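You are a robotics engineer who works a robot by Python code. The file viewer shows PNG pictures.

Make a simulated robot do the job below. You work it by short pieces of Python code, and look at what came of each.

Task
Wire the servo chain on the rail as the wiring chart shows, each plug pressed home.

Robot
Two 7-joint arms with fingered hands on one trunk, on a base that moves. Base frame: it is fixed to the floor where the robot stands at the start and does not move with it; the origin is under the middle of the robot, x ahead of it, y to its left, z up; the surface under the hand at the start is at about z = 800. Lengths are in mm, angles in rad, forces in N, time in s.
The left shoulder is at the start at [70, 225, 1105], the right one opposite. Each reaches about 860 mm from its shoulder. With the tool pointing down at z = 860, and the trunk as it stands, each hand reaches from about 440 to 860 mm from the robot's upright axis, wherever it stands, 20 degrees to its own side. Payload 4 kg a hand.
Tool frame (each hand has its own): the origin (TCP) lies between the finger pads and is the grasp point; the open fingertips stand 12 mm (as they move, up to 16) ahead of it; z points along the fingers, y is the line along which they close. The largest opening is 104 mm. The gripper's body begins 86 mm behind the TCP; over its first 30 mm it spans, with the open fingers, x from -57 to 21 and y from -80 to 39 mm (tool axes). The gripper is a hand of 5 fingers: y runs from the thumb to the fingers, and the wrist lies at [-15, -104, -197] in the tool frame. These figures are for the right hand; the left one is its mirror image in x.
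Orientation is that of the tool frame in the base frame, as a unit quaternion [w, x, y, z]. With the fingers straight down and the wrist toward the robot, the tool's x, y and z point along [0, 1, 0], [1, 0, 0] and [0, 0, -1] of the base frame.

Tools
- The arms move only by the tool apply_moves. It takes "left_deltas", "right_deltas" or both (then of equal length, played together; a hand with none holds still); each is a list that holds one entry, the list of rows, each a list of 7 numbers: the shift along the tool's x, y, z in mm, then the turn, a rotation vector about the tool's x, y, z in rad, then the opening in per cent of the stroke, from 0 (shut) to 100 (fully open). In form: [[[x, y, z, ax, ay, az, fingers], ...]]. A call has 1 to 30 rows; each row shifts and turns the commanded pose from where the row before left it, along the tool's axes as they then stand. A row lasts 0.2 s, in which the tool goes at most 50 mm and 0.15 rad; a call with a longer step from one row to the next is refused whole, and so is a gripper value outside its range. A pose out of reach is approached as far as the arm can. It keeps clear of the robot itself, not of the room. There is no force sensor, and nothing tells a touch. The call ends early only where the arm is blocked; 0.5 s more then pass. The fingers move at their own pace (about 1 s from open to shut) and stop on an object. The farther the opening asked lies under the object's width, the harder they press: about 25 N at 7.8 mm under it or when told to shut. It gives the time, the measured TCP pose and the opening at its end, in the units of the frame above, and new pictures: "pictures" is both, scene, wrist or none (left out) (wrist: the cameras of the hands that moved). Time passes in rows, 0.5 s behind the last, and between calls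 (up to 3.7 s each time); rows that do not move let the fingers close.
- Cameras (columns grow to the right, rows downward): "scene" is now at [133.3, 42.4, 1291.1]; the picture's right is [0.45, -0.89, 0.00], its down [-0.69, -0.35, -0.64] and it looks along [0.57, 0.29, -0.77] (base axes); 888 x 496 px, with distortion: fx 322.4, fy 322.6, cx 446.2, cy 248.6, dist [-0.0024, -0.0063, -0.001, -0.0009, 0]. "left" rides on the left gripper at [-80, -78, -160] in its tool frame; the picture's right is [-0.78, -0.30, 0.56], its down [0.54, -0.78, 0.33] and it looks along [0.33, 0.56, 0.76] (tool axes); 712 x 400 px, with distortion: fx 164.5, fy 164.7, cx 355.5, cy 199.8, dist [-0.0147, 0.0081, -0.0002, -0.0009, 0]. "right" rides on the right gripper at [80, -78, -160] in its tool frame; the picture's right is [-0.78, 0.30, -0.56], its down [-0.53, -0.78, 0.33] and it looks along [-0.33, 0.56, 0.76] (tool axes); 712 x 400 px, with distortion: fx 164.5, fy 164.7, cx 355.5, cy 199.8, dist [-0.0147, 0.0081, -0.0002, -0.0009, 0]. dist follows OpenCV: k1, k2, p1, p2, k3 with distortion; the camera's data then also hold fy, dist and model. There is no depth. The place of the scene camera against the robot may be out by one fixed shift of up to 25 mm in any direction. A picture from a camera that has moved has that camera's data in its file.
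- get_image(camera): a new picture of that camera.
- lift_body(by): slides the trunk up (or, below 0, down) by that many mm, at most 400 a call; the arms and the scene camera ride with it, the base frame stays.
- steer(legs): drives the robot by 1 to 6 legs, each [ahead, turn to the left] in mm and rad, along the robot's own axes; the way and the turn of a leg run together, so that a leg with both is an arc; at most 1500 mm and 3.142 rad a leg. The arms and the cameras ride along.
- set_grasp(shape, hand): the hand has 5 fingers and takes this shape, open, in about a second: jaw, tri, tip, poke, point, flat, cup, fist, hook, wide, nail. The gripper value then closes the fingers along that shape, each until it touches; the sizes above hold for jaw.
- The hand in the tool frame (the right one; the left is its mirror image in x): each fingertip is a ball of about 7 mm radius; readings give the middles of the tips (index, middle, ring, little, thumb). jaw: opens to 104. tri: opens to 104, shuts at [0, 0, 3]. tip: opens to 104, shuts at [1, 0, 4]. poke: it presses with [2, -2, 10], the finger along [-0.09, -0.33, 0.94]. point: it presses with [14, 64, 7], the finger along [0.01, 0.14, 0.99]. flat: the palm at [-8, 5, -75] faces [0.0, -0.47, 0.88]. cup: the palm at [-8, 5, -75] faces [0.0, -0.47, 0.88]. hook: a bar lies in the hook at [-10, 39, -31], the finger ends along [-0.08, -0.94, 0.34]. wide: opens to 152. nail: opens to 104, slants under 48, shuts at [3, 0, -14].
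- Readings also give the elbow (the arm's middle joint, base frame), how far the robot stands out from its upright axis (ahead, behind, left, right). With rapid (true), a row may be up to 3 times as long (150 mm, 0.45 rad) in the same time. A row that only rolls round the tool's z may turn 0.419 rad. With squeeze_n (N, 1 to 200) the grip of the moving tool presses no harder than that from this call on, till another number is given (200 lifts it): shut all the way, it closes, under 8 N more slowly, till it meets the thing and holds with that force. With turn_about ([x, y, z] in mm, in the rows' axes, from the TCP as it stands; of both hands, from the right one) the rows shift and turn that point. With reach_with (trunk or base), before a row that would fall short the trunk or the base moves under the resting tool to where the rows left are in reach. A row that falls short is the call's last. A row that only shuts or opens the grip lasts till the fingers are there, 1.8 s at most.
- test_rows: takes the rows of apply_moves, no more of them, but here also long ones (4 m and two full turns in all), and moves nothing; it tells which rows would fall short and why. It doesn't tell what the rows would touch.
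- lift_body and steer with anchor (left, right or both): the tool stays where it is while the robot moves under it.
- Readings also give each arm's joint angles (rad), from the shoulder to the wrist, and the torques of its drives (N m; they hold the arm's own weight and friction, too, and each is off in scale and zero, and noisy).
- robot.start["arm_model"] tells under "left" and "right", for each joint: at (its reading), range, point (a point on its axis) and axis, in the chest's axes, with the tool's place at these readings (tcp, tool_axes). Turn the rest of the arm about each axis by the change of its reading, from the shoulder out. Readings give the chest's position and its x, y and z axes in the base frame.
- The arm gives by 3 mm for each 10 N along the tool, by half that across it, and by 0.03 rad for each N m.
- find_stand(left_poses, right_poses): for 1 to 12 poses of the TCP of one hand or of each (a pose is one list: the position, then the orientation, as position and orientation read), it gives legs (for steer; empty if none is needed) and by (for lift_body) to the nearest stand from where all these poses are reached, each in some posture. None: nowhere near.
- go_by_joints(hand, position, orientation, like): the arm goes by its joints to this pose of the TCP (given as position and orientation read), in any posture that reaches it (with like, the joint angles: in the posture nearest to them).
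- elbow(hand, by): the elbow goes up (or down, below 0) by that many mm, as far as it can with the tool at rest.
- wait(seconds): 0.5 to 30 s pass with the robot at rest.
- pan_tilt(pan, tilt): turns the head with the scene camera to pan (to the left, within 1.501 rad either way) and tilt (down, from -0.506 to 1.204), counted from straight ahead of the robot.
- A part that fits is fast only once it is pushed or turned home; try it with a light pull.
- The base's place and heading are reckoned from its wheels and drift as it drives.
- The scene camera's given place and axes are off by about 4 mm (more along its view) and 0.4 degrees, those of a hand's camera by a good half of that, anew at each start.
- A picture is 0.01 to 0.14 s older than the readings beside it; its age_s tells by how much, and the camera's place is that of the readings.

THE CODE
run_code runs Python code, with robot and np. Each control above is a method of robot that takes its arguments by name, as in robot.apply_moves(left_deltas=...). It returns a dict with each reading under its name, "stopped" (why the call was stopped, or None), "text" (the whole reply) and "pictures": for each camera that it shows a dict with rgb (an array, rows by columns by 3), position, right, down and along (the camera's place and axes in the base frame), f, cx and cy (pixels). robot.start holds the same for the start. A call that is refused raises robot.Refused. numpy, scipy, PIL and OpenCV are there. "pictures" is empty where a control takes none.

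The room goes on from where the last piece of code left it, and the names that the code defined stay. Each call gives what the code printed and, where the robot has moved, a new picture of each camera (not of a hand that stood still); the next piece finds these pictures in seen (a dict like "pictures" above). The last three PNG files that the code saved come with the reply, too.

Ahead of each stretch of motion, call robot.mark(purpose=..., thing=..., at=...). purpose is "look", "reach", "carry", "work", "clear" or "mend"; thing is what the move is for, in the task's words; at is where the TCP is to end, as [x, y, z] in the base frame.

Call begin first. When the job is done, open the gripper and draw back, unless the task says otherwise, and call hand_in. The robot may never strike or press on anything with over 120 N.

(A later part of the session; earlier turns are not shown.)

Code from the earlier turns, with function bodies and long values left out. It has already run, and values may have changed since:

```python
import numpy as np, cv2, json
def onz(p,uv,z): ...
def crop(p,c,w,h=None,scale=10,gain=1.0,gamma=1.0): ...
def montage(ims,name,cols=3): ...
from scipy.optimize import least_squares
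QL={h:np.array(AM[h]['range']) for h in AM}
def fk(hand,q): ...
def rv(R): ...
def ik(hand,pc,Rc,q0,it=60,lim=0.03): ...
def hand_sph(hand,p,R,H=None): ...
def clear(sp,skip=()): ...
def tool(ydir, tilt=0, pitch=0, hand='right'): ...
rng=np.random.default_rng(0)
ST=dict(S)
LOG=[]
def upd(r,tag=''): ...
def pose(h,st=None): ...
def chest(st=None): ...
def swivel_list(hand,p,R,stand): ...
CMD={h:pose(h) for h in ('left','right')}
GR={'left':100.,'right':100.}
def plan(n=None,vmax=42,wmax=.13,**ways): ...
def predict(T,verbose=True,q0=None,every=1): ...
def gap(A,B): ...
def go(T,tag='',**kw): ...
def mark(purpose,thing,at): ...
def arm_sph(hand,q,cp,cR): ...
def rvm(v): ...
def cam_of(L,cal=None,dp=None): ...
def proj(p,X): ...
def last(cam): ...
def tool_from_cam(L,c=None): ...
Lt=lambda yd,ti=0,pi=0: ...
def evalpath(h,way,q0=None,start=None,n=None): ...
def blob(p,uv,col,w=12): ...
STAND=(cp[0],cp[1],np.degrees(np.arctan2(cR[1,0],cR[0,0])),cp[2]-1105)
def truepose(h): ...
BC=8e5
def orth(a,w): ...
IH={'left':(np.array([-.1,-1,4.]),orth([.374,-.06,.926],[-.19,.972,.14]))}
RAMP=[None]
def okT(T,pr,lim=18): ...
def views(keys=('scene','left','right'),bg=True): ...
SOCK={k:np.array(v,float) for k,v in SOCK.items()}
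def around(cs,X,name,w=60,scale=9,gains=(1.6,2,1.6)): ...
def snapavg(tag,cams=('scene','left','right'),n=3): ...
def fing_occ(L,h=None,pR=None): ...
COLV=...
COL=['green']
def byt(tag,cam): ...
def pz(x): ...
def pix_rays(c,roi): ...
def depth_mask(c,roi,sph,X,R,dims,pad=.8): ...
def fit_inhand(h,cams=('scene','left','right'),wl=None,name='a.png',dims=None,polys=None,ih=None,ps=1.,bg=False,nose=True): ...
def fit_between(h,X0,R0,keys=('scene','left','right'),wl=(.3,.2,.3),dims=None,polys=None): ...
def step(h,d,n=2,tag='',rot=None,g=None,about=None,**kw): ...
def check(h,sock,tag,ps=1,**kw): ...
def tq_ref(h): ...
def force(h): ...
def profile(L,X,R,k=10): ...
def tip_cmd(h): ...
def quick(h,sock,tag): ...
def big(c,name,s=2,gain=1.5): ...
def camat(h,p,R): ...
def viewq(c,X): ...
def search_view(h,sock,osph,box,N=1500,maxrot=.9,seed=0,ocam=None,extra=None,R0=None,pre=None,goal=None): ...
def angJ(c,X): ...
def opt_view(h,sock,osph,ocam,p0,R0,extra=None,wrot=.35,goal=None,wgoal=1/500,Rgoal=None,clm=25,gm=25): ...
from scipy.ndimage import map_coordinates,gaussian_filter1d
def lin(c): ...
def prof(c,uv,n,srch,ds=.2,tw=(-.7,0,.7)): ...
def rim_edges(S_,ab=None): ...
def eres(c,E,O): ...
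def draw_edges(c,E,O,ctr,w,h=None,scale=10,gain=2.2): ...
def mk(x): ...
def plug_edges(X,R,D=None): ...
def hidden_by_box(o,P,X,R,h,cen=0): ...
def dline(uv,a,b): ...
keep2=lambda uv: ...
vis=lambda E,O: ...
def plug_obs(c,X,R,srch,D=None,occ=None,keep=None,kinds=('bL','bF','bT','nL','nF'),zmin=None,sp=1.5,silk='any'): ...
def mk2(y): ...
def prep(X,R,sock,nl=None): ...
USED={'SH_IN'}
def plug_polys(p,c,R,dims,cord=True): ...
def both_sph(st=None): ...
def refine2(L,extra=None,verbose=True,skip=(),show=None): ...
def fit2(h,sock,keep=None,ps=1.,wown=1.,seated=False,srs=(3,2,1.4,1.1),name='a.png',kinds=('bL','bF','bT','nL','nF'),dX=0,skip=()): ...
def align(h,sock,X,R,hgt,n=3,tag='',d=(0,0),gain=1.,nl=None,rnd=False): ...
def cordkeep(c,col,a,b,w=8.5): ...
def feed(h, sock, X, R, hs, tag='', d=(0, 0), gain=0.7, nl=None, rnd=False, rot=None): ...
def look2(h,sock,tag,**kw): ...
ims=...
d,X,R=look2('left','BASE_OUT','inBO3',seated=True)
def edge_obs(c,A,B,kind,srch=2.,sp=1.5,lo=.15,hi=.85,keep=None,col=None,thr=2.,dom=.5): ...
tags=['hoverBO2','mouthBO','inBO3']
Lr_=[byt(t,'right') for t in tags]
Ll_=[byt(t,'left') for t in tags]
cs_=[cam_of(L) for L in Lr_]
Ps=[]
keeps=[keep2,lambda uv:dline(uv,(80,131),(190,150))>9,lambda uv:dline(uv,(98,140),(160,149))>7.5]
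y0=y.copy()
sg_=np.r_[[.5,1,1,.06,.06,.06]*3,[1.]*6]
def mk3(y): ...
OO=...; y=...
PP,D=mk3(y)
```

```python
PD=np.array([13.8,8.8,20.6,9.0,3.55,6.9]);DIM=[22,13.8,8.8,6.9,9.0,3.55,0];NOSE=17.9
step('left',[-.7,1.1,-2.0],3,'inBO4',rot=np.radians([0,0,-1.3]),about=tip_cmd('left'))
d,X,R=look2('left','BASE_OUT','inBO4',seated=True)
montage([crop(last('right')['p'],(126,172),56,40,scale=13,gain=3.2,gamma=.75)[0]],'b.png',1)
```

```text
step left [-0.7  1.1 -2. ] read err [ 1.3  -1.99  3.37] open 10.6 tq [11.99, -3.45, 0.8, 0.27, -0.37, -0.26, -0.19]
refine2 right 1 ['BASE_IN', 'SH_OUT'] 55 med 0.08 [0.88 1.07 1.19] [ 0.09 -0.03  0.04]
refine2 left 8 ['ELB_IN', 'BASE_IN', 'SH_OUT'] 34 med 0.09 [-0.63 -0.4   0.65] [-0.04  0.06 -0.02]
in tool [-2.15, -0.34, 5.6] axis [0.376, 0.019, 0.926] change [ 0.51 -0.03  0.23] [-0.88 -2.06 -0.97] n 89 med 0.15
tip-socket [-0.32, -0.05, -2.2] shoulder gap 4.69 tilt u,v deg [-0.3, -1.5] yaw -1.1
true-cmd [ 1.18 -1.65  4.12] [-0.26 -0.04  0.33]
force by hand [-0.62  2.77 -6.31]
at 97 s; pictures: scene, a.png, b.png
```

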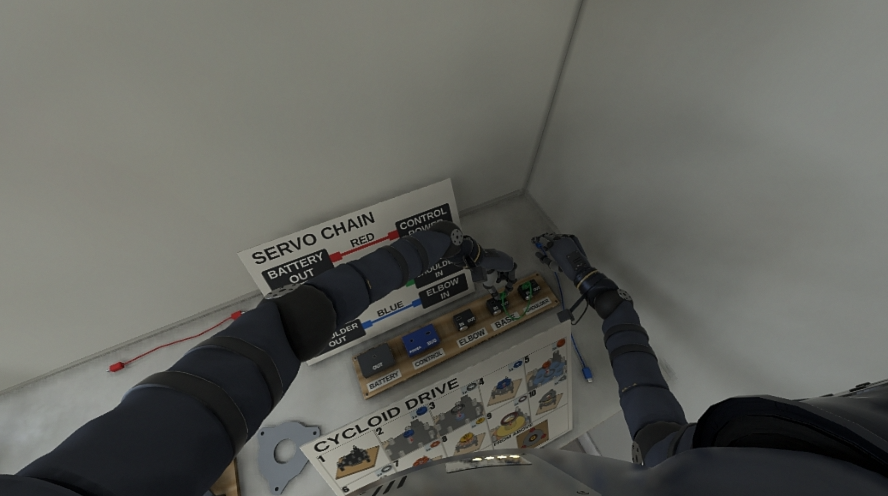

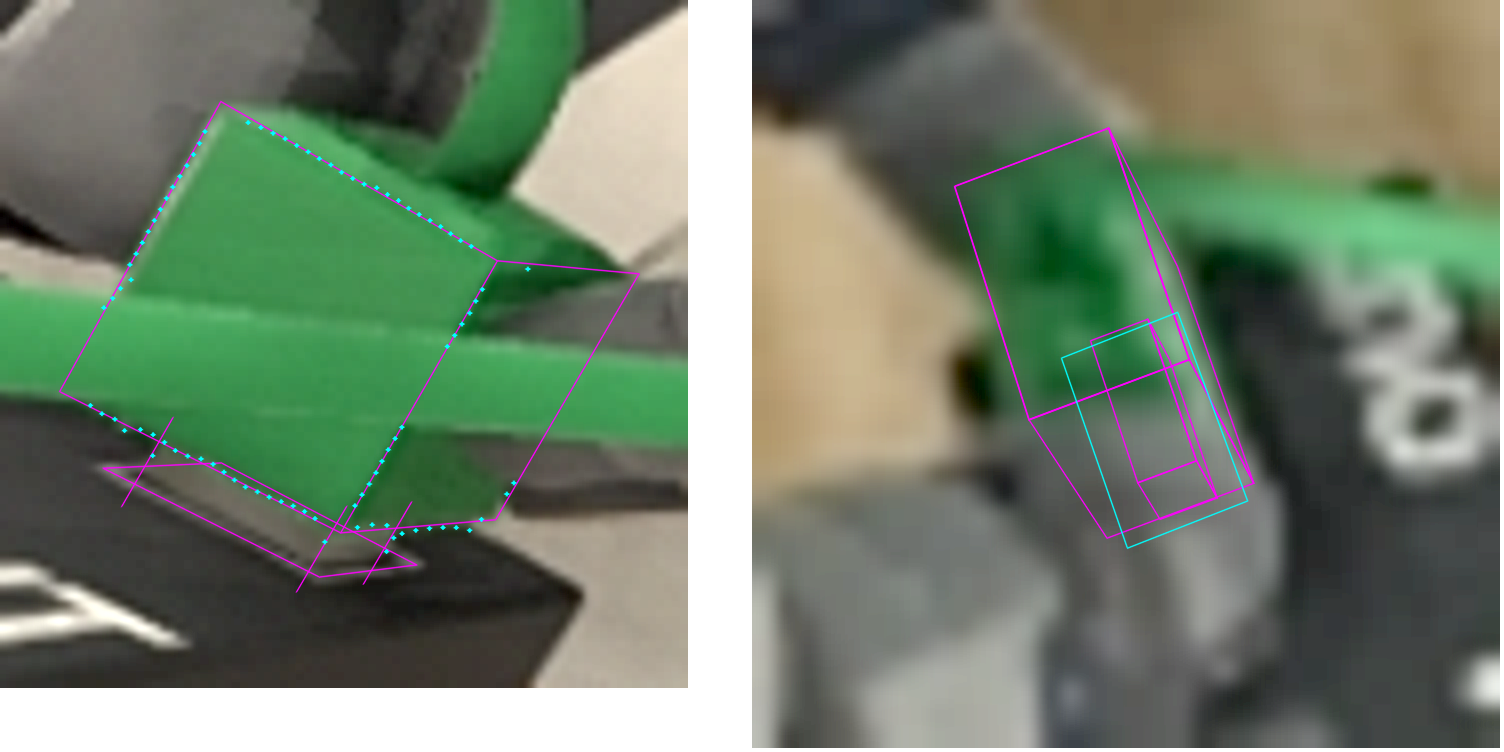

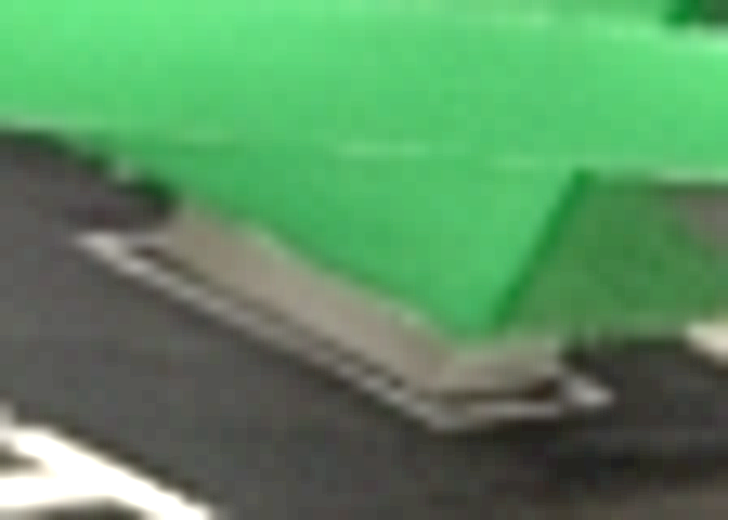

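```python
step('left',[0,0,-5.0],4,'inBO5')
d,X,R=look2('left','BASE_OUT','inBO5',seated=True,skip=('BASE_OUT',))
montage([crop(last('right')['p'],(126,172),56,40,scale=13,gain=3.2,gamma=.75)[0]],'b.png',1)
```

```text
step left [ 0.  0. -5.] read err [ 2.85 -2.39  4.67] open 10.7 tq [10.54, -2.42, 0.55, 0.71, -0.5, -0.07, -0.11]
refine2 right 2 ['BASE_IN', 'SH_OUT'] 74 med 0.07 [0.99 1.12 1.42] [ 0.06  0.08 -0.02]
refine2 left 7 ['ELB_IN', 'BASE_IN', 'SH_OUT'] 34 med 0.10 [-0.53 -0.08  0.53] [-0.01  0.08 -0.01]
in tool [-2.62, -0.04, 5.53] axis [0.368, 0.004, 0.93] change [-0.4  -0.3   0.24] [ 0.87  0.48 -0.25] n 57 med 0.08
tip-socket [-1.0, -0.37, -6.38] shoulder gap 0.52 tilt u,v deg [-0.7, -0.6] yaw -1.4
true-cmd [ 1.02 -1.95  4.71] [-0.26 -0.14  0.22]
force by hand [-0.94  1.96 -9.  ]
at 98 s; pictures: scene, left, a.png, b.png
```

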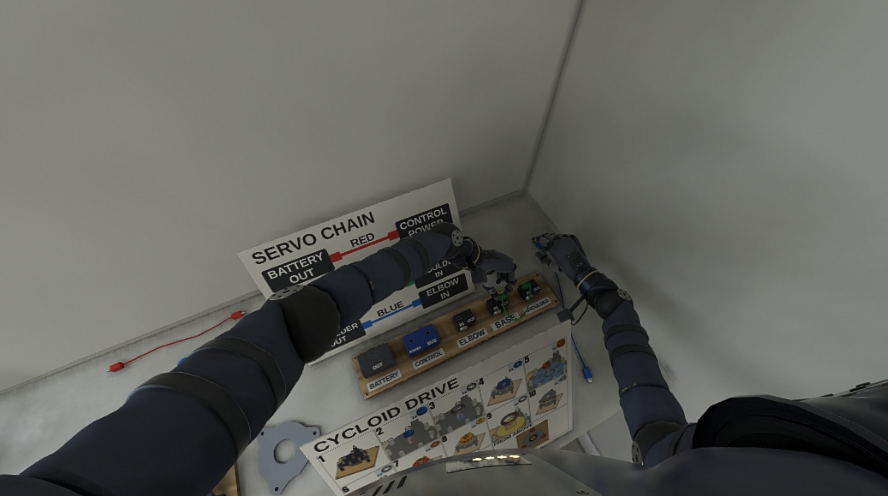

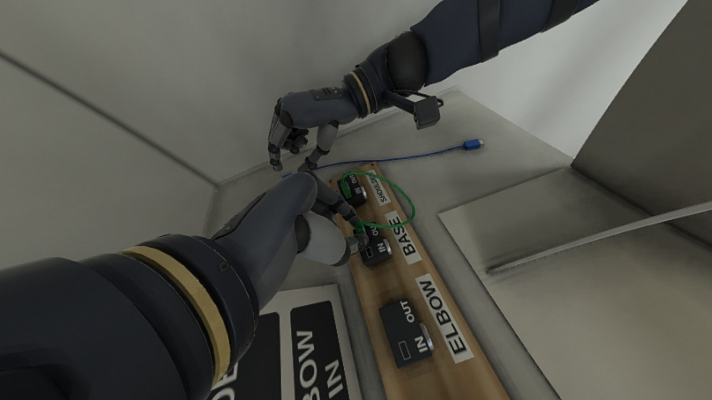

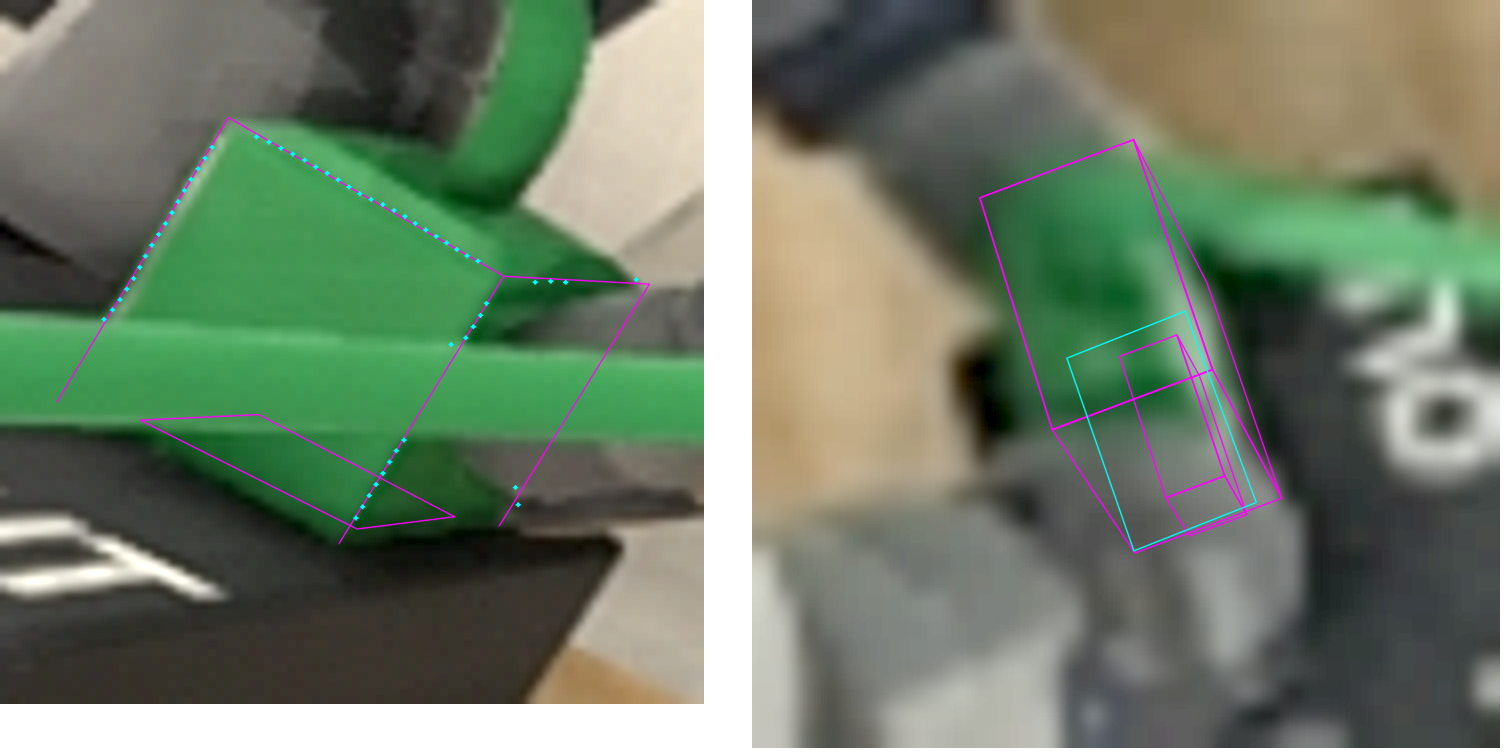

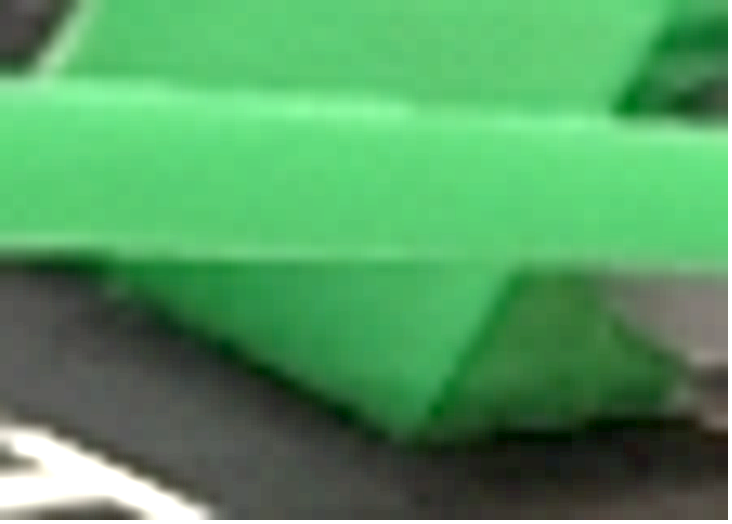

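```python
def seatgap(h,sock,tag,keep=None):
    # height of the plug's shoulder over the socket, with the plug held on the socket's axis
    oh='left' if h=='right' else 'right';snapavg(tag,('left','right'),3);pl=np.r_[SOCK[sock]+[0,0,11],13][None]
    co=refine2(last(oh),pl,False,skip=(sock,));refine2(last(h),pl,False,skip=(sock,));pt,Rt=truepose(h);oc=fing_occ(last(h),h,(pt,Rt))
    R0=orth([0,0,-1],[0,1,0]);x=np.zeros(6);x[2]=max(0,(pt+Rt@IH[h][0]-SOCK[sock])[2]-11);sg=np.array([.25,.25,5,.025,.025,.04])
    P=lambda x:(SOCK[sock]+x[:3]+rvm(x[3:])@[0,0,11],rvm(x[3:])@R0)
    for sr in (2.5,1.6,1.2):
        O=plug_obs(co,*P(x),sr,occ=oc,keep=keep,kinds=('bL','bF','bT'))
        x=least_squares(lambda x:np.r_[eres(co,plug_edges(*P(x)),O)/.35,x/sg*1.5],x,x_scale=sg,loss='soft_l1').x
    print(tag,'gap %.2f'%x[2],'xy',x[:2],'rot',np.degrees(x[3:]),'n',sum(map(len,O)),'tool',pt,'true-cmd',pt-CMD[h][0]);force(h)
    q=proj(co,np.array([e[i] for e in plug_edges(*P(x)) for i in (0,1)]));w=int(np.ptp(q,axis=0).max()+12)
    return x[2],draw_edges(co,vis(plug_edges(*P(x)),O),O,(q.max(0)+q.min(0))/2,w,scale=max(3,500//w))
step('left',[0,1.3,-3.5],3,'homeBO');g1,i1=seatgap('left','BASE_OUT','homeBO')
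mark('work','green plug in BASE OUT: light pull',CMD['left'][0]+[0,0,12])
step('left',[0,-4.6,11.5],4,'pullBO');g2,i2=seatgap('left','BASE_OUT','pullBO')
montage([i1,i2],'a.png',2)
```

```text
step left [ 0.   1.3 -3.5] read err [ 2.65 -2.68  7.07] open 10.9 tq [8.2, -1.51, -0.88, -1.18, -1.09, -0.38, -0.34]
homeBO gap 0.09 xy [-0.19  0.28] rot [-0.08  1.24 -0.61] n 81 tool [ 588.   -163.78  851.55] true-cmd [ 1.39 -3.23  7.32]
force by hand [ -1.88   2.31 -14.59]
step left [ 0.  -4.6 11.5] read err [ 1.26  1.84 -2.23] open 10.2 tq [15.69, -7.31, 3.85, 3.29, 1.02, 0.26, 0.09]
pullBO gap 1.97 xy [-0.26  0.35] rot [ 0.26 -0.41 -1.17] n 75 tool [ 587.29 -164.01  853.78] true-cmd [ 0.68  1.14 -1.95]
force by hand [-0.62  0.51  3.83]
at 100 s; pictures: scene, a.png
```

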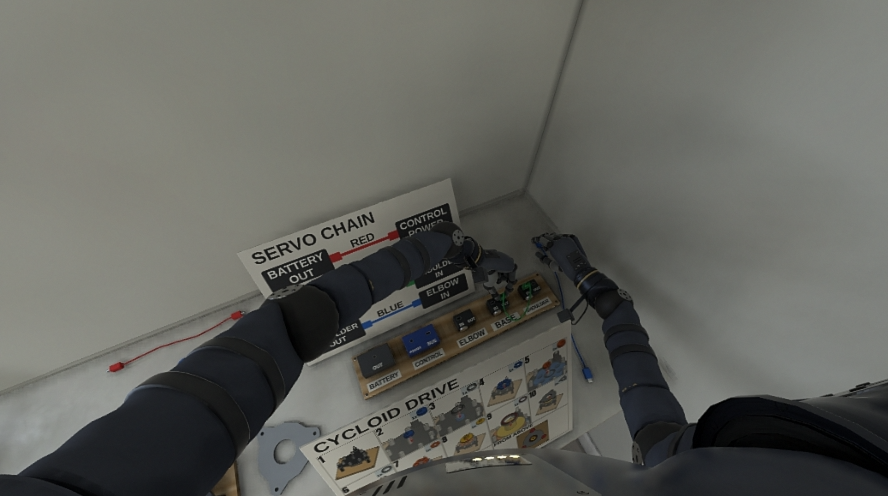

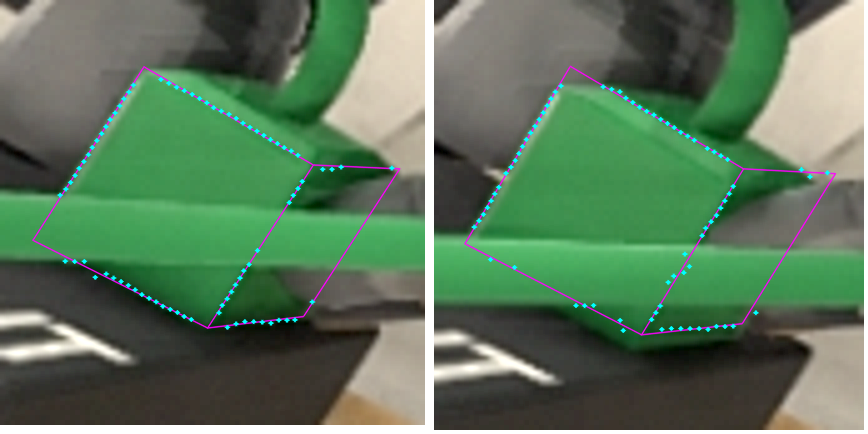

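```python
def gapfit(co,sock,oc=None,keep=None,z0s=(0,1.2,2.5,4)):
    R0=orth([0,0,-1],[0,1,0]);sg=np.array([.25,.25,5,.025,.025,.04]);best=None
    P=lambda x:(SOCK[sock]+x[:3]+rvm(x[3:])@[0,0,11],rvm(x[3:])@R0)
    for z0 in z0s:
        x=np.r_[0,0,z0,0,0,0.]
        for sr in (1.8,1.2):
            O=plug_obs(co,*P(x),sr,occ=oc,keep=keep,kinds=('bL','bF','bT'))
            x=least_squares(lambda x:np.r_[eres(co,plug_edges(*P(x)),O)/.35,x/sg*1.5],x,x_scale=sg,loss='soft_l1').x
        sc=np.exp(-(eres(co,plug_edges(*P(x)),O)/.35)**2).sum();print('   z0',z0,'gap %.2f score %.0f'%(x[2],sc))
        if best is None or sc>best[0]: best=(sc,x,O)
    sc,x,O=best;q=proj(co,np.array([e[i] for e in plug_edges(SOCK[sock]+[0,0,11],R0) for i in (0,1)]));w=int(np.ptp(q,axis=0).max()+12)
    return x,draw_edges(co,vis(plug_edges(*P(x)),O),O,(q.max(0)+q.min(0))/2,w,scale=max(3,600//w))
def seatgap(h,sock,tag,keep=None):
    oh='left' if h=='right' else 'right';snapavg(tag,('left','right'),3);pl=np.r_[SOCK[sock]+[0,0,11],13][None]
    co=refine2(last(oh),pl,False,skip=(sock,));refine2(last(h),pl,False,skip=(sock,));pt,Rt=truepose(h);oc=fing_occ(last(h),h,(pt,Rt))
    x,im=gapfit(co,sock,oc,keep);print(tag,'gap %.2f'%x[2],'xy',x[:2],'rot',np.degrees(x[3:]),'tool',pt,'true-cmd',pt-CMD[h][0]);force(h);return x[2],im
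ims=[gapfit(cam_of(byt(t,'right')),'BASE_OUT')[1] for t in ('homeBO','pullBO')];montage(ims,'a.png',2)
```

```text
z0 0 gap 0.14 score 61
   z0 1.2 gap 0.40 score 46
   z0 2.5 gap 1.99 score 48
   z0 4 gap 3.14 score 36
   z0 0 gap 0.37 score 57
   z0 1.2 gap 1.94 score 31
   z0 2.5 gap 2.30 score 34
   z0 4 gap 4.56 score 27
at 100 s; pictures: a.png
```

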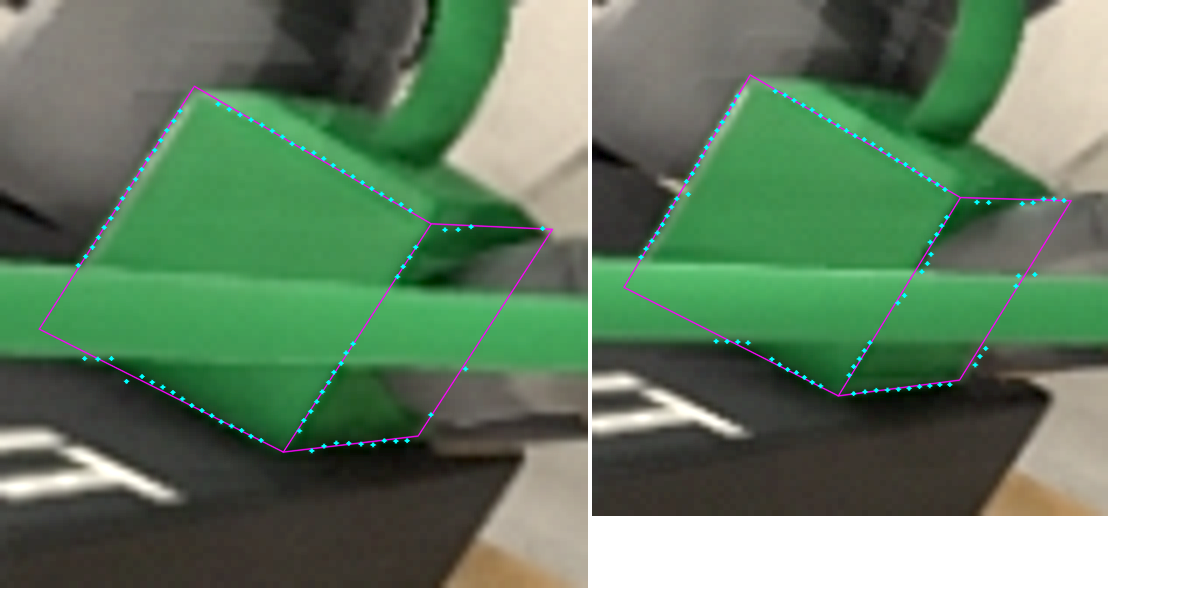

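```python
USED.add('BASE_OUT')
prev=None
for L in LOG:
    if L['tag']==prev: continue
    prev=L['tag'];s=L['st'];o=[]
    for h in ('left','right'):
        p,R=pose(h,s);o.append('%s %s y%s z%s %s %.0f'%(h[0],p.round().astype(int).tolist(),R[:,1].round(2).tolist(),R[:,2].round(2).tolist(),s.get(h+'_shape'),s[h+'_opening']))
    if s['clock']<72: print(L['n'],L['tag'],s['clock'],' | '.join(o))
snapavg('blue0',('scene','left','right'),3)
cs=views(bg=False)
around(cs,[690,-351,804],'a.png');around(cs,[359,-253,804],'b.png')
print(BC)
```

```text
0 start 0.0 l [530, 291, 1140] y[0.95, -0.31, 0.0] z[0.0, 0.0, -1.0] jaw 104 | r [594, -137, 1129] y[0.95, -0.31, -0.0] z[-0.0, 0.0, -1.0] jaw 104
3 lifted 4.0 l [529, 290, 1420] y[0.95, -0.31, -0.0] z[-0.0, -0.0, -1.0] jaw 104 | r [596, -137, 1408] y[0.95, -0.31, -0.0] z[-0.0, 0.0, -1.0] jaw 104
6 turned 6.7 l [146, 585, 1421] y[0.87, 0.49, 0.0] z[0.0, 0.0, -1.0] jaw 104 | r [505, 345, 1409] y[0.87, 0.49, 0.0] z[-0.0, 0.0, -1.0] jaw 104
9 ready 11.7 l [146, 586, 1420] y[0.87, 0.49, 0.0] z[0.0, 0.0, -1.0] jaw 104 | r [554, 31, 1133] y[0.89, -0.45, 0.0] z[0.19, 0.38, -0.91] jaw 104
10 stand 15.8 l [737, 453, 1421] y[0.97, -0.25, -0.0] z[-0.0, 0.0, -1.0] jaw 104 | r [651, -231, 1135] y[0.34, -0.94, 0.0] z[0.4, 0.14, -0.91] jaw 104
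14 g1 20.4 l [737, 451, 1422] y[0.97, -0.25, 0.0] z[0.0, 0.0, -1.0] jaw 104 | r [688, -292, 950] y[0.12, -0.99, 0.01] z[0.07, 0.0, -1.0] nail 30
17 g2 22.4 l [738, 451, 1422] y[0.97, -0.25, 0.0] z[0.0, 0.0, -1.0] jaw 104 | r [683, -297, 811] y[0.14, -0.99, 0.0] z[0.0, -0.0, -1.0] nail 25
19 g3 24.2 l [738, 451, 1420] y[0.97, -0.25, 0.0] z[0.0, 0.0, -1.0] jaw 104 | r [682, -298, 792] y[0.14, -0.99, 0.01] z[0.01, -0.0, -1.0] nail 17
20 g4 25.4 l [739, 451, 1422] y[0.97, -0.25, 0.0] z[0.0, 0.0, -1.0] jaw 104 | r [681, -296, 823] y[0.14, -0.99, 0.0] z[0.0, -0.0, -1.0] nail 10
21 g5 30.3 l [739, 451, 1422] y[0.97, -0.25, 0.0] z[0.0, 0.0, -1.0] jaw 104 | r [713, 22, 1344] y[0.97, 0.0, 0.26] z[0.22, 0.5, -0.84] nail 10
24 g5b 30.3 l [739, 451, 1422] y[0.97, -0.25, 0.0] z[0.0, 0.0, -1.0] jaw 104 | r [713, 22, 1344] y[0.97, 0.0, 0.26] z[0.22, 0.5, -0.84] nail 10
27 g6 36.7 l [717, 51, 1144] y[1.0, 0.0, -0.07] z[-0.06, -0.4, -0.92] tip 98 | r [714, 21, 1344] y[0.97, 0.0, 0.26] z[0.22, 0.5, -0.84] nail 10
30 g7 44.3 l [723, -21, 1132] y[1.0, 0.03, -0.06] z[-0.05, -0.38, -0.92] tip 45 | r [713, 20, 1344] y[0.97, 0.0, 0.26] z[0.22, 0.5, -0.84] nail 10
33 g7b 44.3 l [723, -21, 1132] y[1.0, 0.03, -0.06] z[-0.05, -0.38, -0.92] tip 45 | r [713, 20, 1344] y[0.97, 0.0, 0.26] z[0.22, 0.5, -0.84] nail 10
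39 g8 46.3 l [722, -22, 1134] y[1.0, 0.03, -0.07] z[-0.05, -0.38, -0.92] tip 11 | r [713, 20, 1344] y[0.97, 0.0, 0.26] z[0.22, 0.5, -0.84] nail 10
42 g8b 46.3 l [722, -22, 1134] y[1.0, 0.03, -0.07] z[-0.05, -0.38, -0.92] tip 11 | r [713, 20, 1344] y[0.97, 0.0, 0.26] z[0.22, 0.5, -0.84] nail 10
45 g9 49.3 l [721, 152, 1213] y[0.99, -0.09, 0.14] z[0.12, -0.22, -0.97] tip 10 | r [709, 6, 1323] y[0.99, -0.0, 0.17] z[0.08, 0.88, -0.47] nail 10
48 g10 50.2 l [721, 151, 1213] y[0.99, -0.09, 0.14] z[0.12, -0.22, -0.97] tip 10 | r [709, 6, 1323] y[0.99, -0.0, 0.17] z[0.08, 0.88, -0.47] tip 94
54 g10c 50.2 l [721, 151, 1213] y[0.99, -0.09, 0.14] z[0.12, -0.22, -0.97] tip 10 | r [709, 6, 1323] y[0.99, -0.0, 0.17] z[0.08, 0.88, -0.47] tip 94
57 g11 65.1 l [649, -58, 1251] y[0.45, -0.88, 0.14] z[-0.12, -0.22, -0.97] tip 10 | r [599, -139, 1080] y[0.99, -0.1, -0.0] z[0.05, 0.47, -0.88] tip 36
60 g12 68.1 l [649, -57, 1251] y[0.45, -0.88, 0.14] z[-0.12, -0.22, -0.97] tip 10 | r [607, -70, 1074] y[0.96, -0.18, -0.2] z[-0.12, 0.39, -0.91] tip 27
63 g12b 71.1 l [650, -58, 1251] y[0.45, -0.88, 0.14] z[-0.12, -0.22, -0.97] tip 10 | r [607, -70, 1074] y[0.96, -0.18, -0.2] z[-0.12, 0.39, -0.91] tip 27
800000.0
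at 100 s; pictures: a.png, b.png
```

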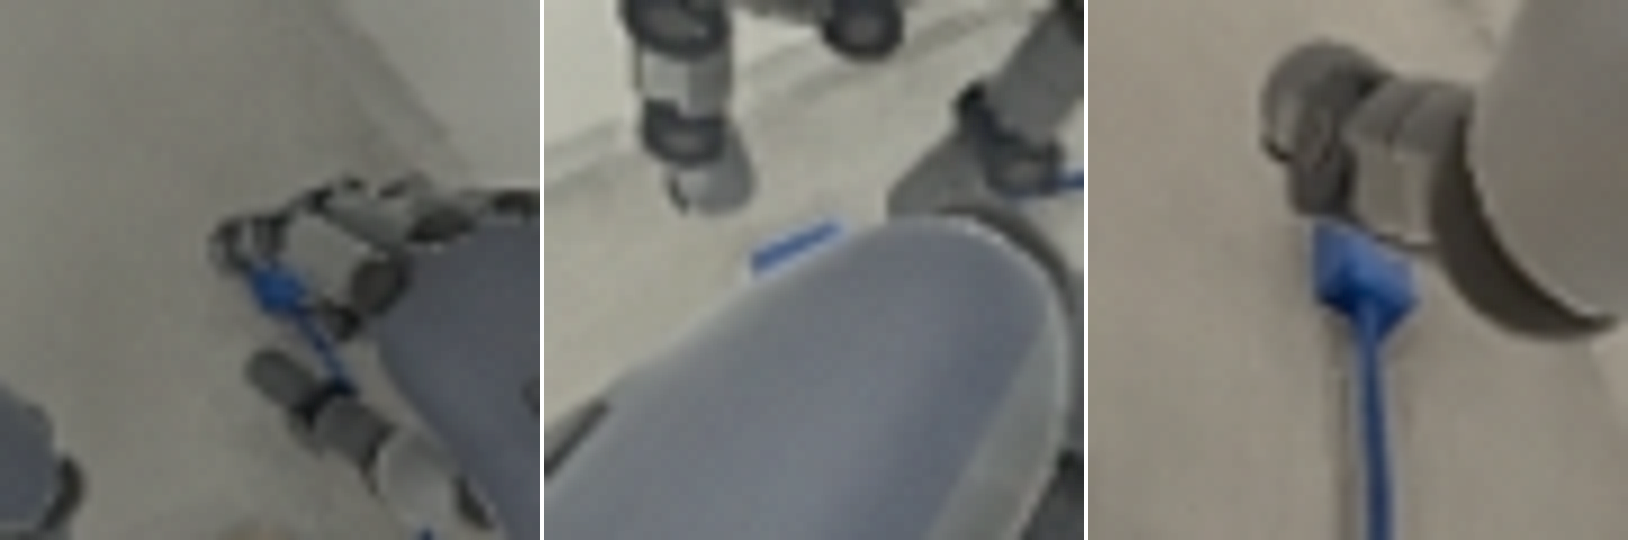

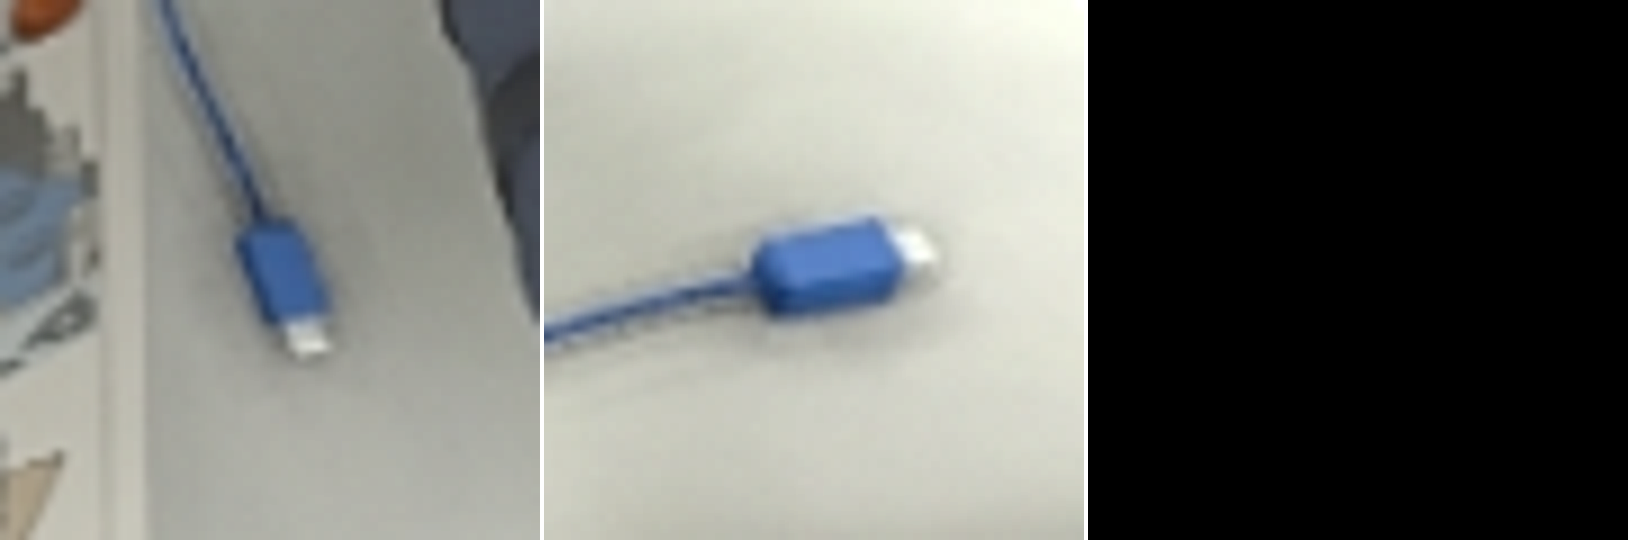

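```python
def chain(stages,q0=None,start=None,n=12):
    q={h:np.array(ST[h+'_joint angles']) for h in ('left','right')} if q0 is None else dict(q0);cur={h:(*CMD[h],0) for h in q} if start is None else dict(start);cp,cR=chest()
    for name,S_ in stages:
        sp={};txt=name
        for h in q:
            if h in S_:
                e=evalpath(h,[(p,R,0) for p,R in S_[h]],q[h],cur[h],n)
                if e[0]==-99: print(name,h,'FAIL',e[3]);return q,cur
                q[h]=e[3];cur[h]=(*S_[h][-1],0);sp[h]=e[4];txt+=' | %s cl %.0f %s jm %.2f q %s'%(h[0],e[0],e[1],e[2],' '.join('%.2f'%v for v in q[h]))
            else: sp[h]=[np.r_[arm_sph(h,q[h],cp,cR)[6:],hand_sph(h,*cur[h][:2])]]*n
        print(txt,'| gap %.0f'%min(gap(a,b) for a,b in zip(sp['left'],sp['right'])))
    return q,cur
A=lambda *v:np.array(v,float)
COL[0]='blue'
cr=cs[2];uvb=proj(cr,[690,-351,804.4]);print(onz(cr,uvb+[.3,2],804.4),onz(cs[0],blob(cs[0],proj(cs[0],[690,-351,804.4]),'blue',5),806))
pl,Rl=CMD['left']
st1=[('out',{'left':[(pl-Rl[:,2]*45,Rl),(A(600,-100,980),Lt(-70,20))],'right':[(A(680,-305,930),tool(-50,8,15))]}),
('hover',{'left':[(A(690,-50,1110),Lt(-45,25))],'right':[(A(690,-345,870),tool(-93)),(A(688,-351,830),tool(-93))]}),
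('down',{'right':[(A(688,-351,792),tool(-93))]}),
('lift',{'right':[(A(670,-345,900),tool(-90,5)),(A(600,-310,1160),tool(-65,20)),(A(650,-220,1340),tool(-50,40)),(A(725,-110,1425),tool(-45,55))]}),
('catch',{'left':[(A(700,-135,1085),Lt(-45,25))]}),
('swap',{'left':[(A(735,-70,1200),Lt(-45,20)),(A(735,-45,1340),Lt(-50,12,8))],'right':[(A(700,-190,1400),tool(-38,60)),(A(675,-200,1320),tool(-30,60))]}),
('regrab',{'left':[(A(690,-70,1330),Lt(-63,12,8))],'right':[(A(640,-200,1150),tool(-10,35)),(A(640,-150,1030),tool(-5,28))]}),
]
q_,cur_=chain(st1)
```

```text
[ 685.42 -350.98  804.4 ] [ 684.78 -348.09  806.  ]
out | l cl 28 chart jm 0.25 q 1.03 0.29 -1.60 1.61 1.08 -0.70 0.50 | r cl 33 cyc jm 0.01 q 0.09 0.52 -0.43 1.75 2.85 1.11 -1.85 | gap 10
hover | l cl 62 chart jm 0.67 q 1.16 0.52 -1.38 1.84 1.02 -0.90 0.95 | r cl 5 cyc jm 0.01 q 0.45 0.19 -0.28 1.00 2.78 1.39 -1.52 | gap 47
down | r cl 0 cyc jm 0.09 q 0.49 0.16 -0.30 0.80 2.76 1.26 -1.45 | gap 153
lift right FAIL [ 0.71 -0.38  0.48  2.41  2.72  2.   -2.99]
at 100 s; pictures: none, as the robot has not moved
```

```python
for n_ in (14,17,21,45,57,60): print(n_,np.round(LOG[n_]['st']['right_joint angles'],2),np.round(LOG[n_]['st']['left_joint angles'],2))
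print(QL['right'].T)
for o in swivel_list('right',A(688,-351,792),tool(-93),STAND): 
    if o[1][5]<0: print(round(o[0]),np.round(o[1],2),o[2:] )
rng=np.random.default_rng(1);out=[]
for i in range(160):
    p=rng.uniform([640,-330,880],[720,-250,980]);a=(rng.uniform(-70,-10),rng.uniform(0,35),rng.uniform(-10,25))
    e=evalpath('right',[(p,tool(*a),0),(A(688,-345,880),tool(-93),0),(A(688,-351,792),tool(-93),0)],n=14)
    if e[0]>10: out.append((e[0],e[1],e[2],p.round(),np.round(a),e[3]))
out.sort(key=lambda o:-(min(o[0],35)+min(o[2],.5)*50))
for o in out[:8]: print(o)
```

```text
14 [ 0.52  0.52 -0.74  1.58  0.06 -1.74  1.78] [ 0.15  1.68  0.56  1.9   1.68 -1.6   0.38]
17 [ 0.49  0.39 -0.83  1.12 -0.02 -1.39  1.83] [ 0.15  1.69  0.56  1.89  1.69 -1.59  0.38]
21 [ 1.08  0.39 -0.66  2.14  0.85 -1.52  1.09] [ 0.15  1.68  0.56  1.9   1.68 -1.6   0.38]
45 [ 0.68  0.44 -0.39  2.09  1.16 -1.13  0.98] [ 0.99  0.83 -0.92  2.4   0.65 -1.71  1.41]
57 [ 0.01  0.73 -0.17  2.27  0.88 -1.19  0.64] [ 1.18  0.37 -1.    2.    1.09 -1.33  0.64]
60 [ 0.3   0.53 -0.5   2.26  0.62 -1.61  0.93] [ 1.18  0.37 -1.    2.    1.09 -1.33  0.64]
[[-1.15 -0.4  -2.57  0.03 -2.86 -2.01 -3.  ]
 [ 2.97  2.57  2.57  2.51  2.86  2.01  3.  ]]
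Traceback (most recent call last):
  File "code107", line 4, in <module>
    if o[1][5]<0: print(round(o[0]),np.round(o[1],2),o[2:] )
       ~~~~^^^
IndexError: tuple index out of range
at 100 s; pictures: none, as the robot has not moved
```

```python
rng=np.random.default_rng(1);out=[]
for i in range(220):
    p=rng.uniform([620,-330,880],[720,-250,1000]);a=(rng.uniform(-70,0),rng.uniform(0,35),rng.uniform(-15,25))
    e=evalpath('right',[(p,tool(*a),0),(A(688,-345,880),tool(-93),0),(A(688,-351,792),tool(-93),0)],n=14)
    if e[0]>10: out.append((round(e[0]),e[1],round(e[2],2),p.round(),np.round(a),e[3]))
out.sort(key=lambda o:-(min(o[0],35)+min(o[2],.5)*50))
for o in out[:10]: print(o)
```

```text
(15, 'cyc', np.float64(0.46), array([ 715., -266.,  961.]), array([-11.,  33., -14.]), array([ 0.51,  0.22, -0.45,  0.8 , -0.26, -1.28,  1.75]))
(15, 'rwall', np.float64(0.45), array([ 667., -275.,  921.]), array([-5., 30., -3.]), array([ 0.52,  0.23, -0.47,  0.8 , -0.24, -1.29,  1.76]))
(10, 'cyc', np.float64(0.46), array([ 635., -252.,  912.]), array([ -8.,  32., -14.]), array([ 0.51,  0.2 , -0.41,  0.8 , -0.3 , -1.28,  1.74]))
at 100 s; pictures: none, as the robot has not moved
```

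```python
cp,cR=chest();qg=np.array(LOG[14]['st']['right_joint angles'])
def ikb(h,p,R,q):
    cp,cR=chest();q,ok=ik(h,(p-cp)@cR,cR.T@R,np.array(q,float),lim=.01,it=60);return q,ok
def jpath(h,q1,q0=None,n=11,verbose=True):
    cp,cR=chest();q0=np.array(ST[h+'_joint angles']) if q0 is None else q0;m=(1e9,'')
    for t in np.linspace(0,1,n):
        q=q0*(1-t)+q1*t;p,R,_,_=fk(h,q);p=cp+cR@p;R=cR@R;a=clear(arm_sph(h,q,cp,cR));b=clear(hand_sph(h,p,R));m=min(m,a,b)
        if verbose: print('%.1f'%t,p.round(),'y',R[:,1],'z',R[:,2],'arm %.0f %s'%a,'hand %.0f %s'%b)
    return m
q1,ok=ikb('right',A(688,-310,950),tool(-90),qg);print(q1,ok);jpath('right',q1)
```

```text
[ 0.57  0.48 -0.72  1.47  0.08 -1.82  1.78] True
0.0 [ 657. -310.  859.] y [0.69 0.08 0.72] z [ 0.72  0.03 -0.69] arm 51 rwall hand 35 rail
0.1 [ 682. -246.  878.] y [0.72 0.1  0.68] z [ 0.63  0.32 -0.71] arm 53 cyc hand 34 rail
0.2 [ 687. -193.  888.] y [0.81 0.15 0.56] z [ 0.41  0.52 -0.74] arm 49 cyc hand 54 rail
0.3 [ 679. -157.  891.] y [0.91 0.22 0.35] z [ 0.15  0.62 -0.77] arm 46 cyc hand 18 chart
0.4 [ 667. -139.  889.] y [0.97 0.24 0.07] z [-0.1   0.63 -0.77] arm 44 cyc hand 2 chart
0.5 [ 656. -139.  886.] y [ 0.96  0.18 -0.24] z [-0.3   0.58 -0.76] arm 43 cyc hand 6 chart
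0.6 [ 649. -153.  883.] y [ 0.87 -0.02 -0.49] z [-0.4   0.53 -0.74] arm 45 cyc hand 23 chart
0.7 [ 650. -180.  885.] y [ 0.73 -0.33 -0.6 ] z [-0.42  0.48 -0.77] arm 51 cyc hand 53 chart
0.8 [ 658. -218.  893.] y [ 0.53 -0.66 -0.53] z [-0.35  0.39 -0.85] arm 61 cyc hand 51 chart
0.9 [ 672. -263.  914.] y [ 0.29 -0.91 -0.29] z [-0.21  0.24 -0.95] arm 72 cyc hand 61 chart
1.0 [ 688. -310.  950.] y [ 0. -1.  0.] z [-0. -0. -1.] arm 83 cyc hand 74 rwall
at 100 s; pictures: none, as the robot has not moved
```

```python
import time
def wayx(x): return [(A(670,-285,905)+x[:3]*40,tool(-3+x[3]*15,25+x[4]*15,8+x[5]*15)),(A(690,-295,940)+x[6:9]*40,tool(-45+x[9]*15,22+x[10]*15,-8+x[11]*15)),(A(688,-340,885),tool(-90,3,0))]
def costx(x,v=False):
    w=wayx(x);e=evalpath('right',[(p,R,0) for p,R in w]+[(A(686,-351,792),tool(-93),0)],n=18)
    if e[0]==-99: return 100
    P=[CMD['right']]+w;Lp=sum(np.linalg.norm(a[0]-b[0]) for a,b in zip(P,P[1:]));Lr=sum(np.linalg.norm(rv(a[1]@b[1].T)) for a,b in zip(P,P[1:]))
    if v: print(e[:4],Lp,Lr,[p.round() for p,R in w])
    return max(0,30-e[0])*.1+max(0,.35-e[2])*5+Lp/200+Lr*.7+(5 if e[3][5]>0 else 0)
t0=time.time();best=(costx(np.zeros(12)),np.zeros(12));rng=np.random.default_rng(0);sg=.6;k=0
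while time.time()-t0<45:
    x=best[1]+rng.normal(size=12)*sg*(rng.random(12)<.5);c_=costx(x);k+=1
    if c_<best[0]: best=(c_,x)
    if k%100==0: sg*=.75
print(k,best);costx(best[1],True)
```

```text
632 (np.float64(2.349858551740782), array([ 0.98, -0.2 , -0.81, -0.17, -0.27,  0.12,  0.47, -0.05, -1.66, -0.42, -0.98, -1.31]))
(np.float64(29.80948381576843), 'rwall', np.float64(0.4562386854443672), array([ 0.54,  0.29, -0.63,  0.82, -0.11, -1.3 ,  1.83])) 108.00225533153387 2.5582795095142226 [array([ 709., -293.,  873.]), array([ 709., -297.,  874.]), array([ 688., -340.,  885.])]
at 100 s; pictures: none, as the robot has not moved
```

```python
wR=wayx(best[1]);wR[0]=(A(700,-296,878),wR[0][1]);wR[1]=(A(709,-302,885),wR[1][1])
st1=[('out',{'left':[(pl-Rl[:,2]*45,Rl),(A(620,-80,1000),Lt(-70,22))],'right':wR[:2]}),
('hover',{'left':[(A(725,-45,1110),Lt(-45,25))],'right':[wR[2],(A(686,-351,815),tool(-93))]}),
('down',{'right':[(A(686,-351,792),tool(-93))]}),
('lift',{'right':[(A(675,-345,900),tool(-88,5)),(A(620,-315,1160),tool(-60,20)),(A(660,-230,1340),tool(-48,42)),(A(705,-120,1425),tool(-45,55))]}),
('catch',{'left':[(A(680,-145,1085),Lt(-45,25))]}),
('swap',{'left':[(A(720,-75,1200),Lt(-45,20)),(A(725,-45,1340),Lt(-50,12,8))],'right':[(A(690,-190,1400),tool(-38,60)),(A(665,-205,1320),tool(-30,60))]}),
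('regrab',{'left':[(A(690,-70,1330),Lt(-63,12,8))],'right':[(A(640,-200,1150),tool(-10,35)),(A(640,-150,1030),tool(-5,28))]}),
]
q_,cur_=chain(st1)
```

```text
out | l cl 29 chart jm 0.26 q 1.06 0.36 -1.56 1.63 1.22 -0.70 0.39 | r cl 22 rwall jm 0.67 q 0.56 0.50 -0.51 1.14 0.60 -1.31 0.92 | gap 78
hover | l cl 39 chart jm 0.78 q 1.20 0.52 -1.40 1.73 1.13 -0.85 0.83 | r cl 33 rwall jm 0.45 q 0.52 0.32 -0.62 0.94 -0.09 -1.39 1.81 | gap 126
down | r cl 30 cyc jm 0.63 q 0.54 0.28 -0.63 0.82 -0.11 -1.30 1.83 | gap 172
lift | r cl -6 rwall jm 0.15 q 1.08 0.50 -0.35 2.25 0.73 -1.85 1.75 | gap 147
catch | l cl 49 chart jm 0.63 q 1.16 0.23 -1.44 1.58 0.93 -0.87 1.02 | gap 135
swap | l cl 62 chart jm 0.67 q 1.61 0.47 -1.21 1.80 1.31 -1.21 0.80 | r cl 30 rwall jm 0.20 q 0.41 0.64 0.18 2.24 1.12 -1.41 1.19 | gap 113
regrab | l cl 102 bwall jm 0.71 q 1.57 0.41 -1.20 1.78 1.41 -1.16 0.60 | r cl 46 rwall jm 0.28 q 0.07 0.59 -0.21 2.05 0.84 -1.15 0.44 | gap 151
at 100 s; pictures: none, as the robot has not moved
```

```python
pl,Rl=CMD['left'];sav=(CMD['left'],GR['left']);CMD['left']=(pl+[0,1,-3],Rl);GR['left']=30
RAMP[0]=None
T=plan(left=[(pl-Rl[:,2]*45,Rl,30),(A(620,-80,1000),Lt(-70,22),40)],right=[(*wR[0],30),(*wR[1],60)]);pr=predict(T,every=3);ok=okT(T,pr,17)
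CMD['left'],GR['left']=sav
if ok:
    mark('clear','green plug in BASE OUT',A(620,-80,1000))
    step('left',[0,1,-3],2,'relBO',g=30)
    mark('reach','blue lead, far plug',A(686,-351,792))
    go(T,'b1')
    upd(robot.set_grasp(shape='nail',hand='right'));GR['right']=100
    T=plan(left=[(A(725,-45,1110),Lt(-45,25),45)],right=[(*wR[2],24),(A(686,-351,815),tool(-93),24)]);pr=predict(T,every=3)
    if okT(T,pr,15):
        go(T,'b2');snapavg('b2',('scene','right'),3);cs=views(('scene','right'),False);around(cs,[686,-351,804],'a.png',w=60,scale=12)
```

```text
l 0 [ 589. -164.  858.] ok elb [ 564.  196. 1167.] arm 41 chart hand 27 chart 0.83 -0.17 -1.46 0.69 1.68 -0.79 -0.70
l 3 [ 602. -165.  891.] ok elb [ 583.  207. 1180.] arm 46 chart hand 32 chart 0.89 -0.12 -1.46 0.80 1.67 -0.82 -0.60
l 6 [ 610. -160.  923.] ok elb [ 604.  235. 1191.] arm 64 chart hand 43 chart 0.94 -0.02 -1.50 1.00 1.60 -0.77 -0.36
l 9 [ 615. -140.  953.] ok elb [ 625.  273. 1205.] arm 85 chart hand 48 chart 1.00 0.11 -1.54 1.23 1.48 -0.72 -0.08
l 12 [ 619. -109.  981.] ok elb [ 639.  317. 1220.] arm 108 chart hand 54 chart 1.04 0.25 -1.56 1.46 1.34 -0.70 0.20
l 15 [ 620.  -80. 1000.] ok elb [ 643.  353. 1229.] arm 127 chart hand 62 chart 1.06 0.36 -1.56 1.62 1.22 -0.71 0.38
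r 0 [ 662. -305.  860.] ok elb [ 219. -177. 1060.] arm 51 rwall hand 54 rwall -0.07 0.20 0.27 1.21 2.00 -0.68 -1.97
r 3 [ 686. -299.  871.] ok elb [ 220. -273. 1097.] arm 41 rwall hand 43 rwall 0.00 0.53 -0.17 1.33 1.65 -0.37 -1.03
r 6 [ 700. -296.  878.] ok elb [ 266. -324. 1133.] arm 21 rwall hand 24 rwall 0.24 0.68 -0.43 1.29 1.31 -0.55 -0.27
r 9 [ 705. -296.  882.] ok elb [ 290. -321. 1134.] arm 47 rwall hand 50 rwall 0.32 0.65 -0.47 1.35 0.83 -0.80 0.43
r 12 [ 708. -298.  884.] ok elb [ 331. -308. 1135.] arm 61 rwall hand 53 rwall 0.44 0.57 -0.48 1.28 0.65 -1.12 0.75
r 15 [ 709. -302.  885.] ok elb [ 368. -296. 1142.] arm 62 rwall hand 51 rwall 0.55 0.50 -0.50 1.14 0.60 -1.32 0.91
hand-hand [80, 80, 79, 79, 79, 80, 83, 78, 77, 81, 90, 105, 125, 147, 165, 175]
min clearance 21 rwall
['every row is in reach']
step left [ 0.  1. -3.] read err [ 1.55 -0.2   1.27] open 18.6 tq [14.21, -6.19, 3.33, 2.51, 0.77, 0.24, -0.01]
left err [ 1.53 -2.23  1.3 ] deg [-0.11 -0.29  0.03]
right err [ 0.28 -0.39  1.7 ] deg [ 0.14 -0.19  0.17]
t 104.1 chest [ 226.82  126.58 1381.9 ] head -14.3
left p [ 621.53  -82.23 1001.3 ] open 40.5 elbow [ 645.74  352.28 1228.5 ] q 1.07 0.36 -1.56 1.62 1.21 -0.70 0.40 arm 128 chart hand 62 chart
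right p [ 709.28 -302.39  886.7 ] open 63.7 elbow [ 369.31 -290.66 1137.8 ] q 0.54 0.48 -0.45 1.15 0.57 -1.33 0.89 arm 63 rwall hand 50 rwall
l 0 [ 625.  -78. 1005.] ok elb [ 643.  354. 1231.] arm 129 chart hand 61 chart 1.07 0.36 -1.55 1.63 1.22 -0.71 0.41
l 3 [ 660.  -67. 1042.] ok elb [ 648.  374. 1248.] arm 144 chart hand 49 chart 1.11 0.43 -1.50 1.68 1.18 -0.75 0.57
l 6 [ 698.  -54. 1081.] ok elb [ 652.  390. 1265.] arm 139 bwall hand 39 chart 1.16 0.48 -1.44 1.71 1.15 -0.81 0.73
l 9 [ 725.  -45. 1110.] ok elb [ 655.  399. 1278.] arm 126 bwall hand 53 chart 1.20 0.51 -1.40 1.72 1.13 -0.85 0.83
r 0 [ 707. -304.  885.] ok elb [ 362. -290. 1134.] arm 70 rwall hand 51 rwall 0.53 0.48 -0.46 1.18 0.53 -1.34 0.95
r 3 [ 696. -320.  885.] ok elb [ 344. -284. 1122.] arm 82 cyc hand 54 rwall 0.45 0.48 -0.49 1.33 0.24 -1.42 1.34
r 6 [ 689. -337.  885.] ok elb [ 349. -265. 1112.] arm 55 cyc hand 46 rwall 0.44 0.41 -0.53 1.32 -0.06 -1.55 1.67
r 9 [ 686. -351.  815.] ok elb [ 380. -238. 1112.] arm 32 cyc hand 33 rwall 0.51 0.31 -0.57 0.95 -0.13 -1.39 1.78
hand-hand [169, 160, 148, 138, 131, 127, 126, 136, 156, 171]
min clearance 32 cyc
['every row is in reach']
left err [-0.45 -0.74  2.2 ] deg [ 0.27 -0.13  0.02]
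right err [-1.5  -1.71  2.  ] deg [-0.06 -0.34  0.04]
t 108.7 chest [ 227.58  126.96 1383.3 ] head -14.3
left p [ 724.55  -45.74 1112.2 ] open 45.9 elbow [ 654.94  404.17 1277.9 ] q 1.20 0.52 -1.39 1.73 1.13 -0.86 0.84 arm 126 bwall hand 55 chart
right p [ 684.5  -352.71  817.  ] open 24.7 elbow [ 381.39 -238.66 1113.1 ] q 0.50 0.31 -0.56 0.95 -0.14 -1.38 1.77 arm 33 cyc hand 31 rwall
at 109 s; pictures: scene, right, left
```

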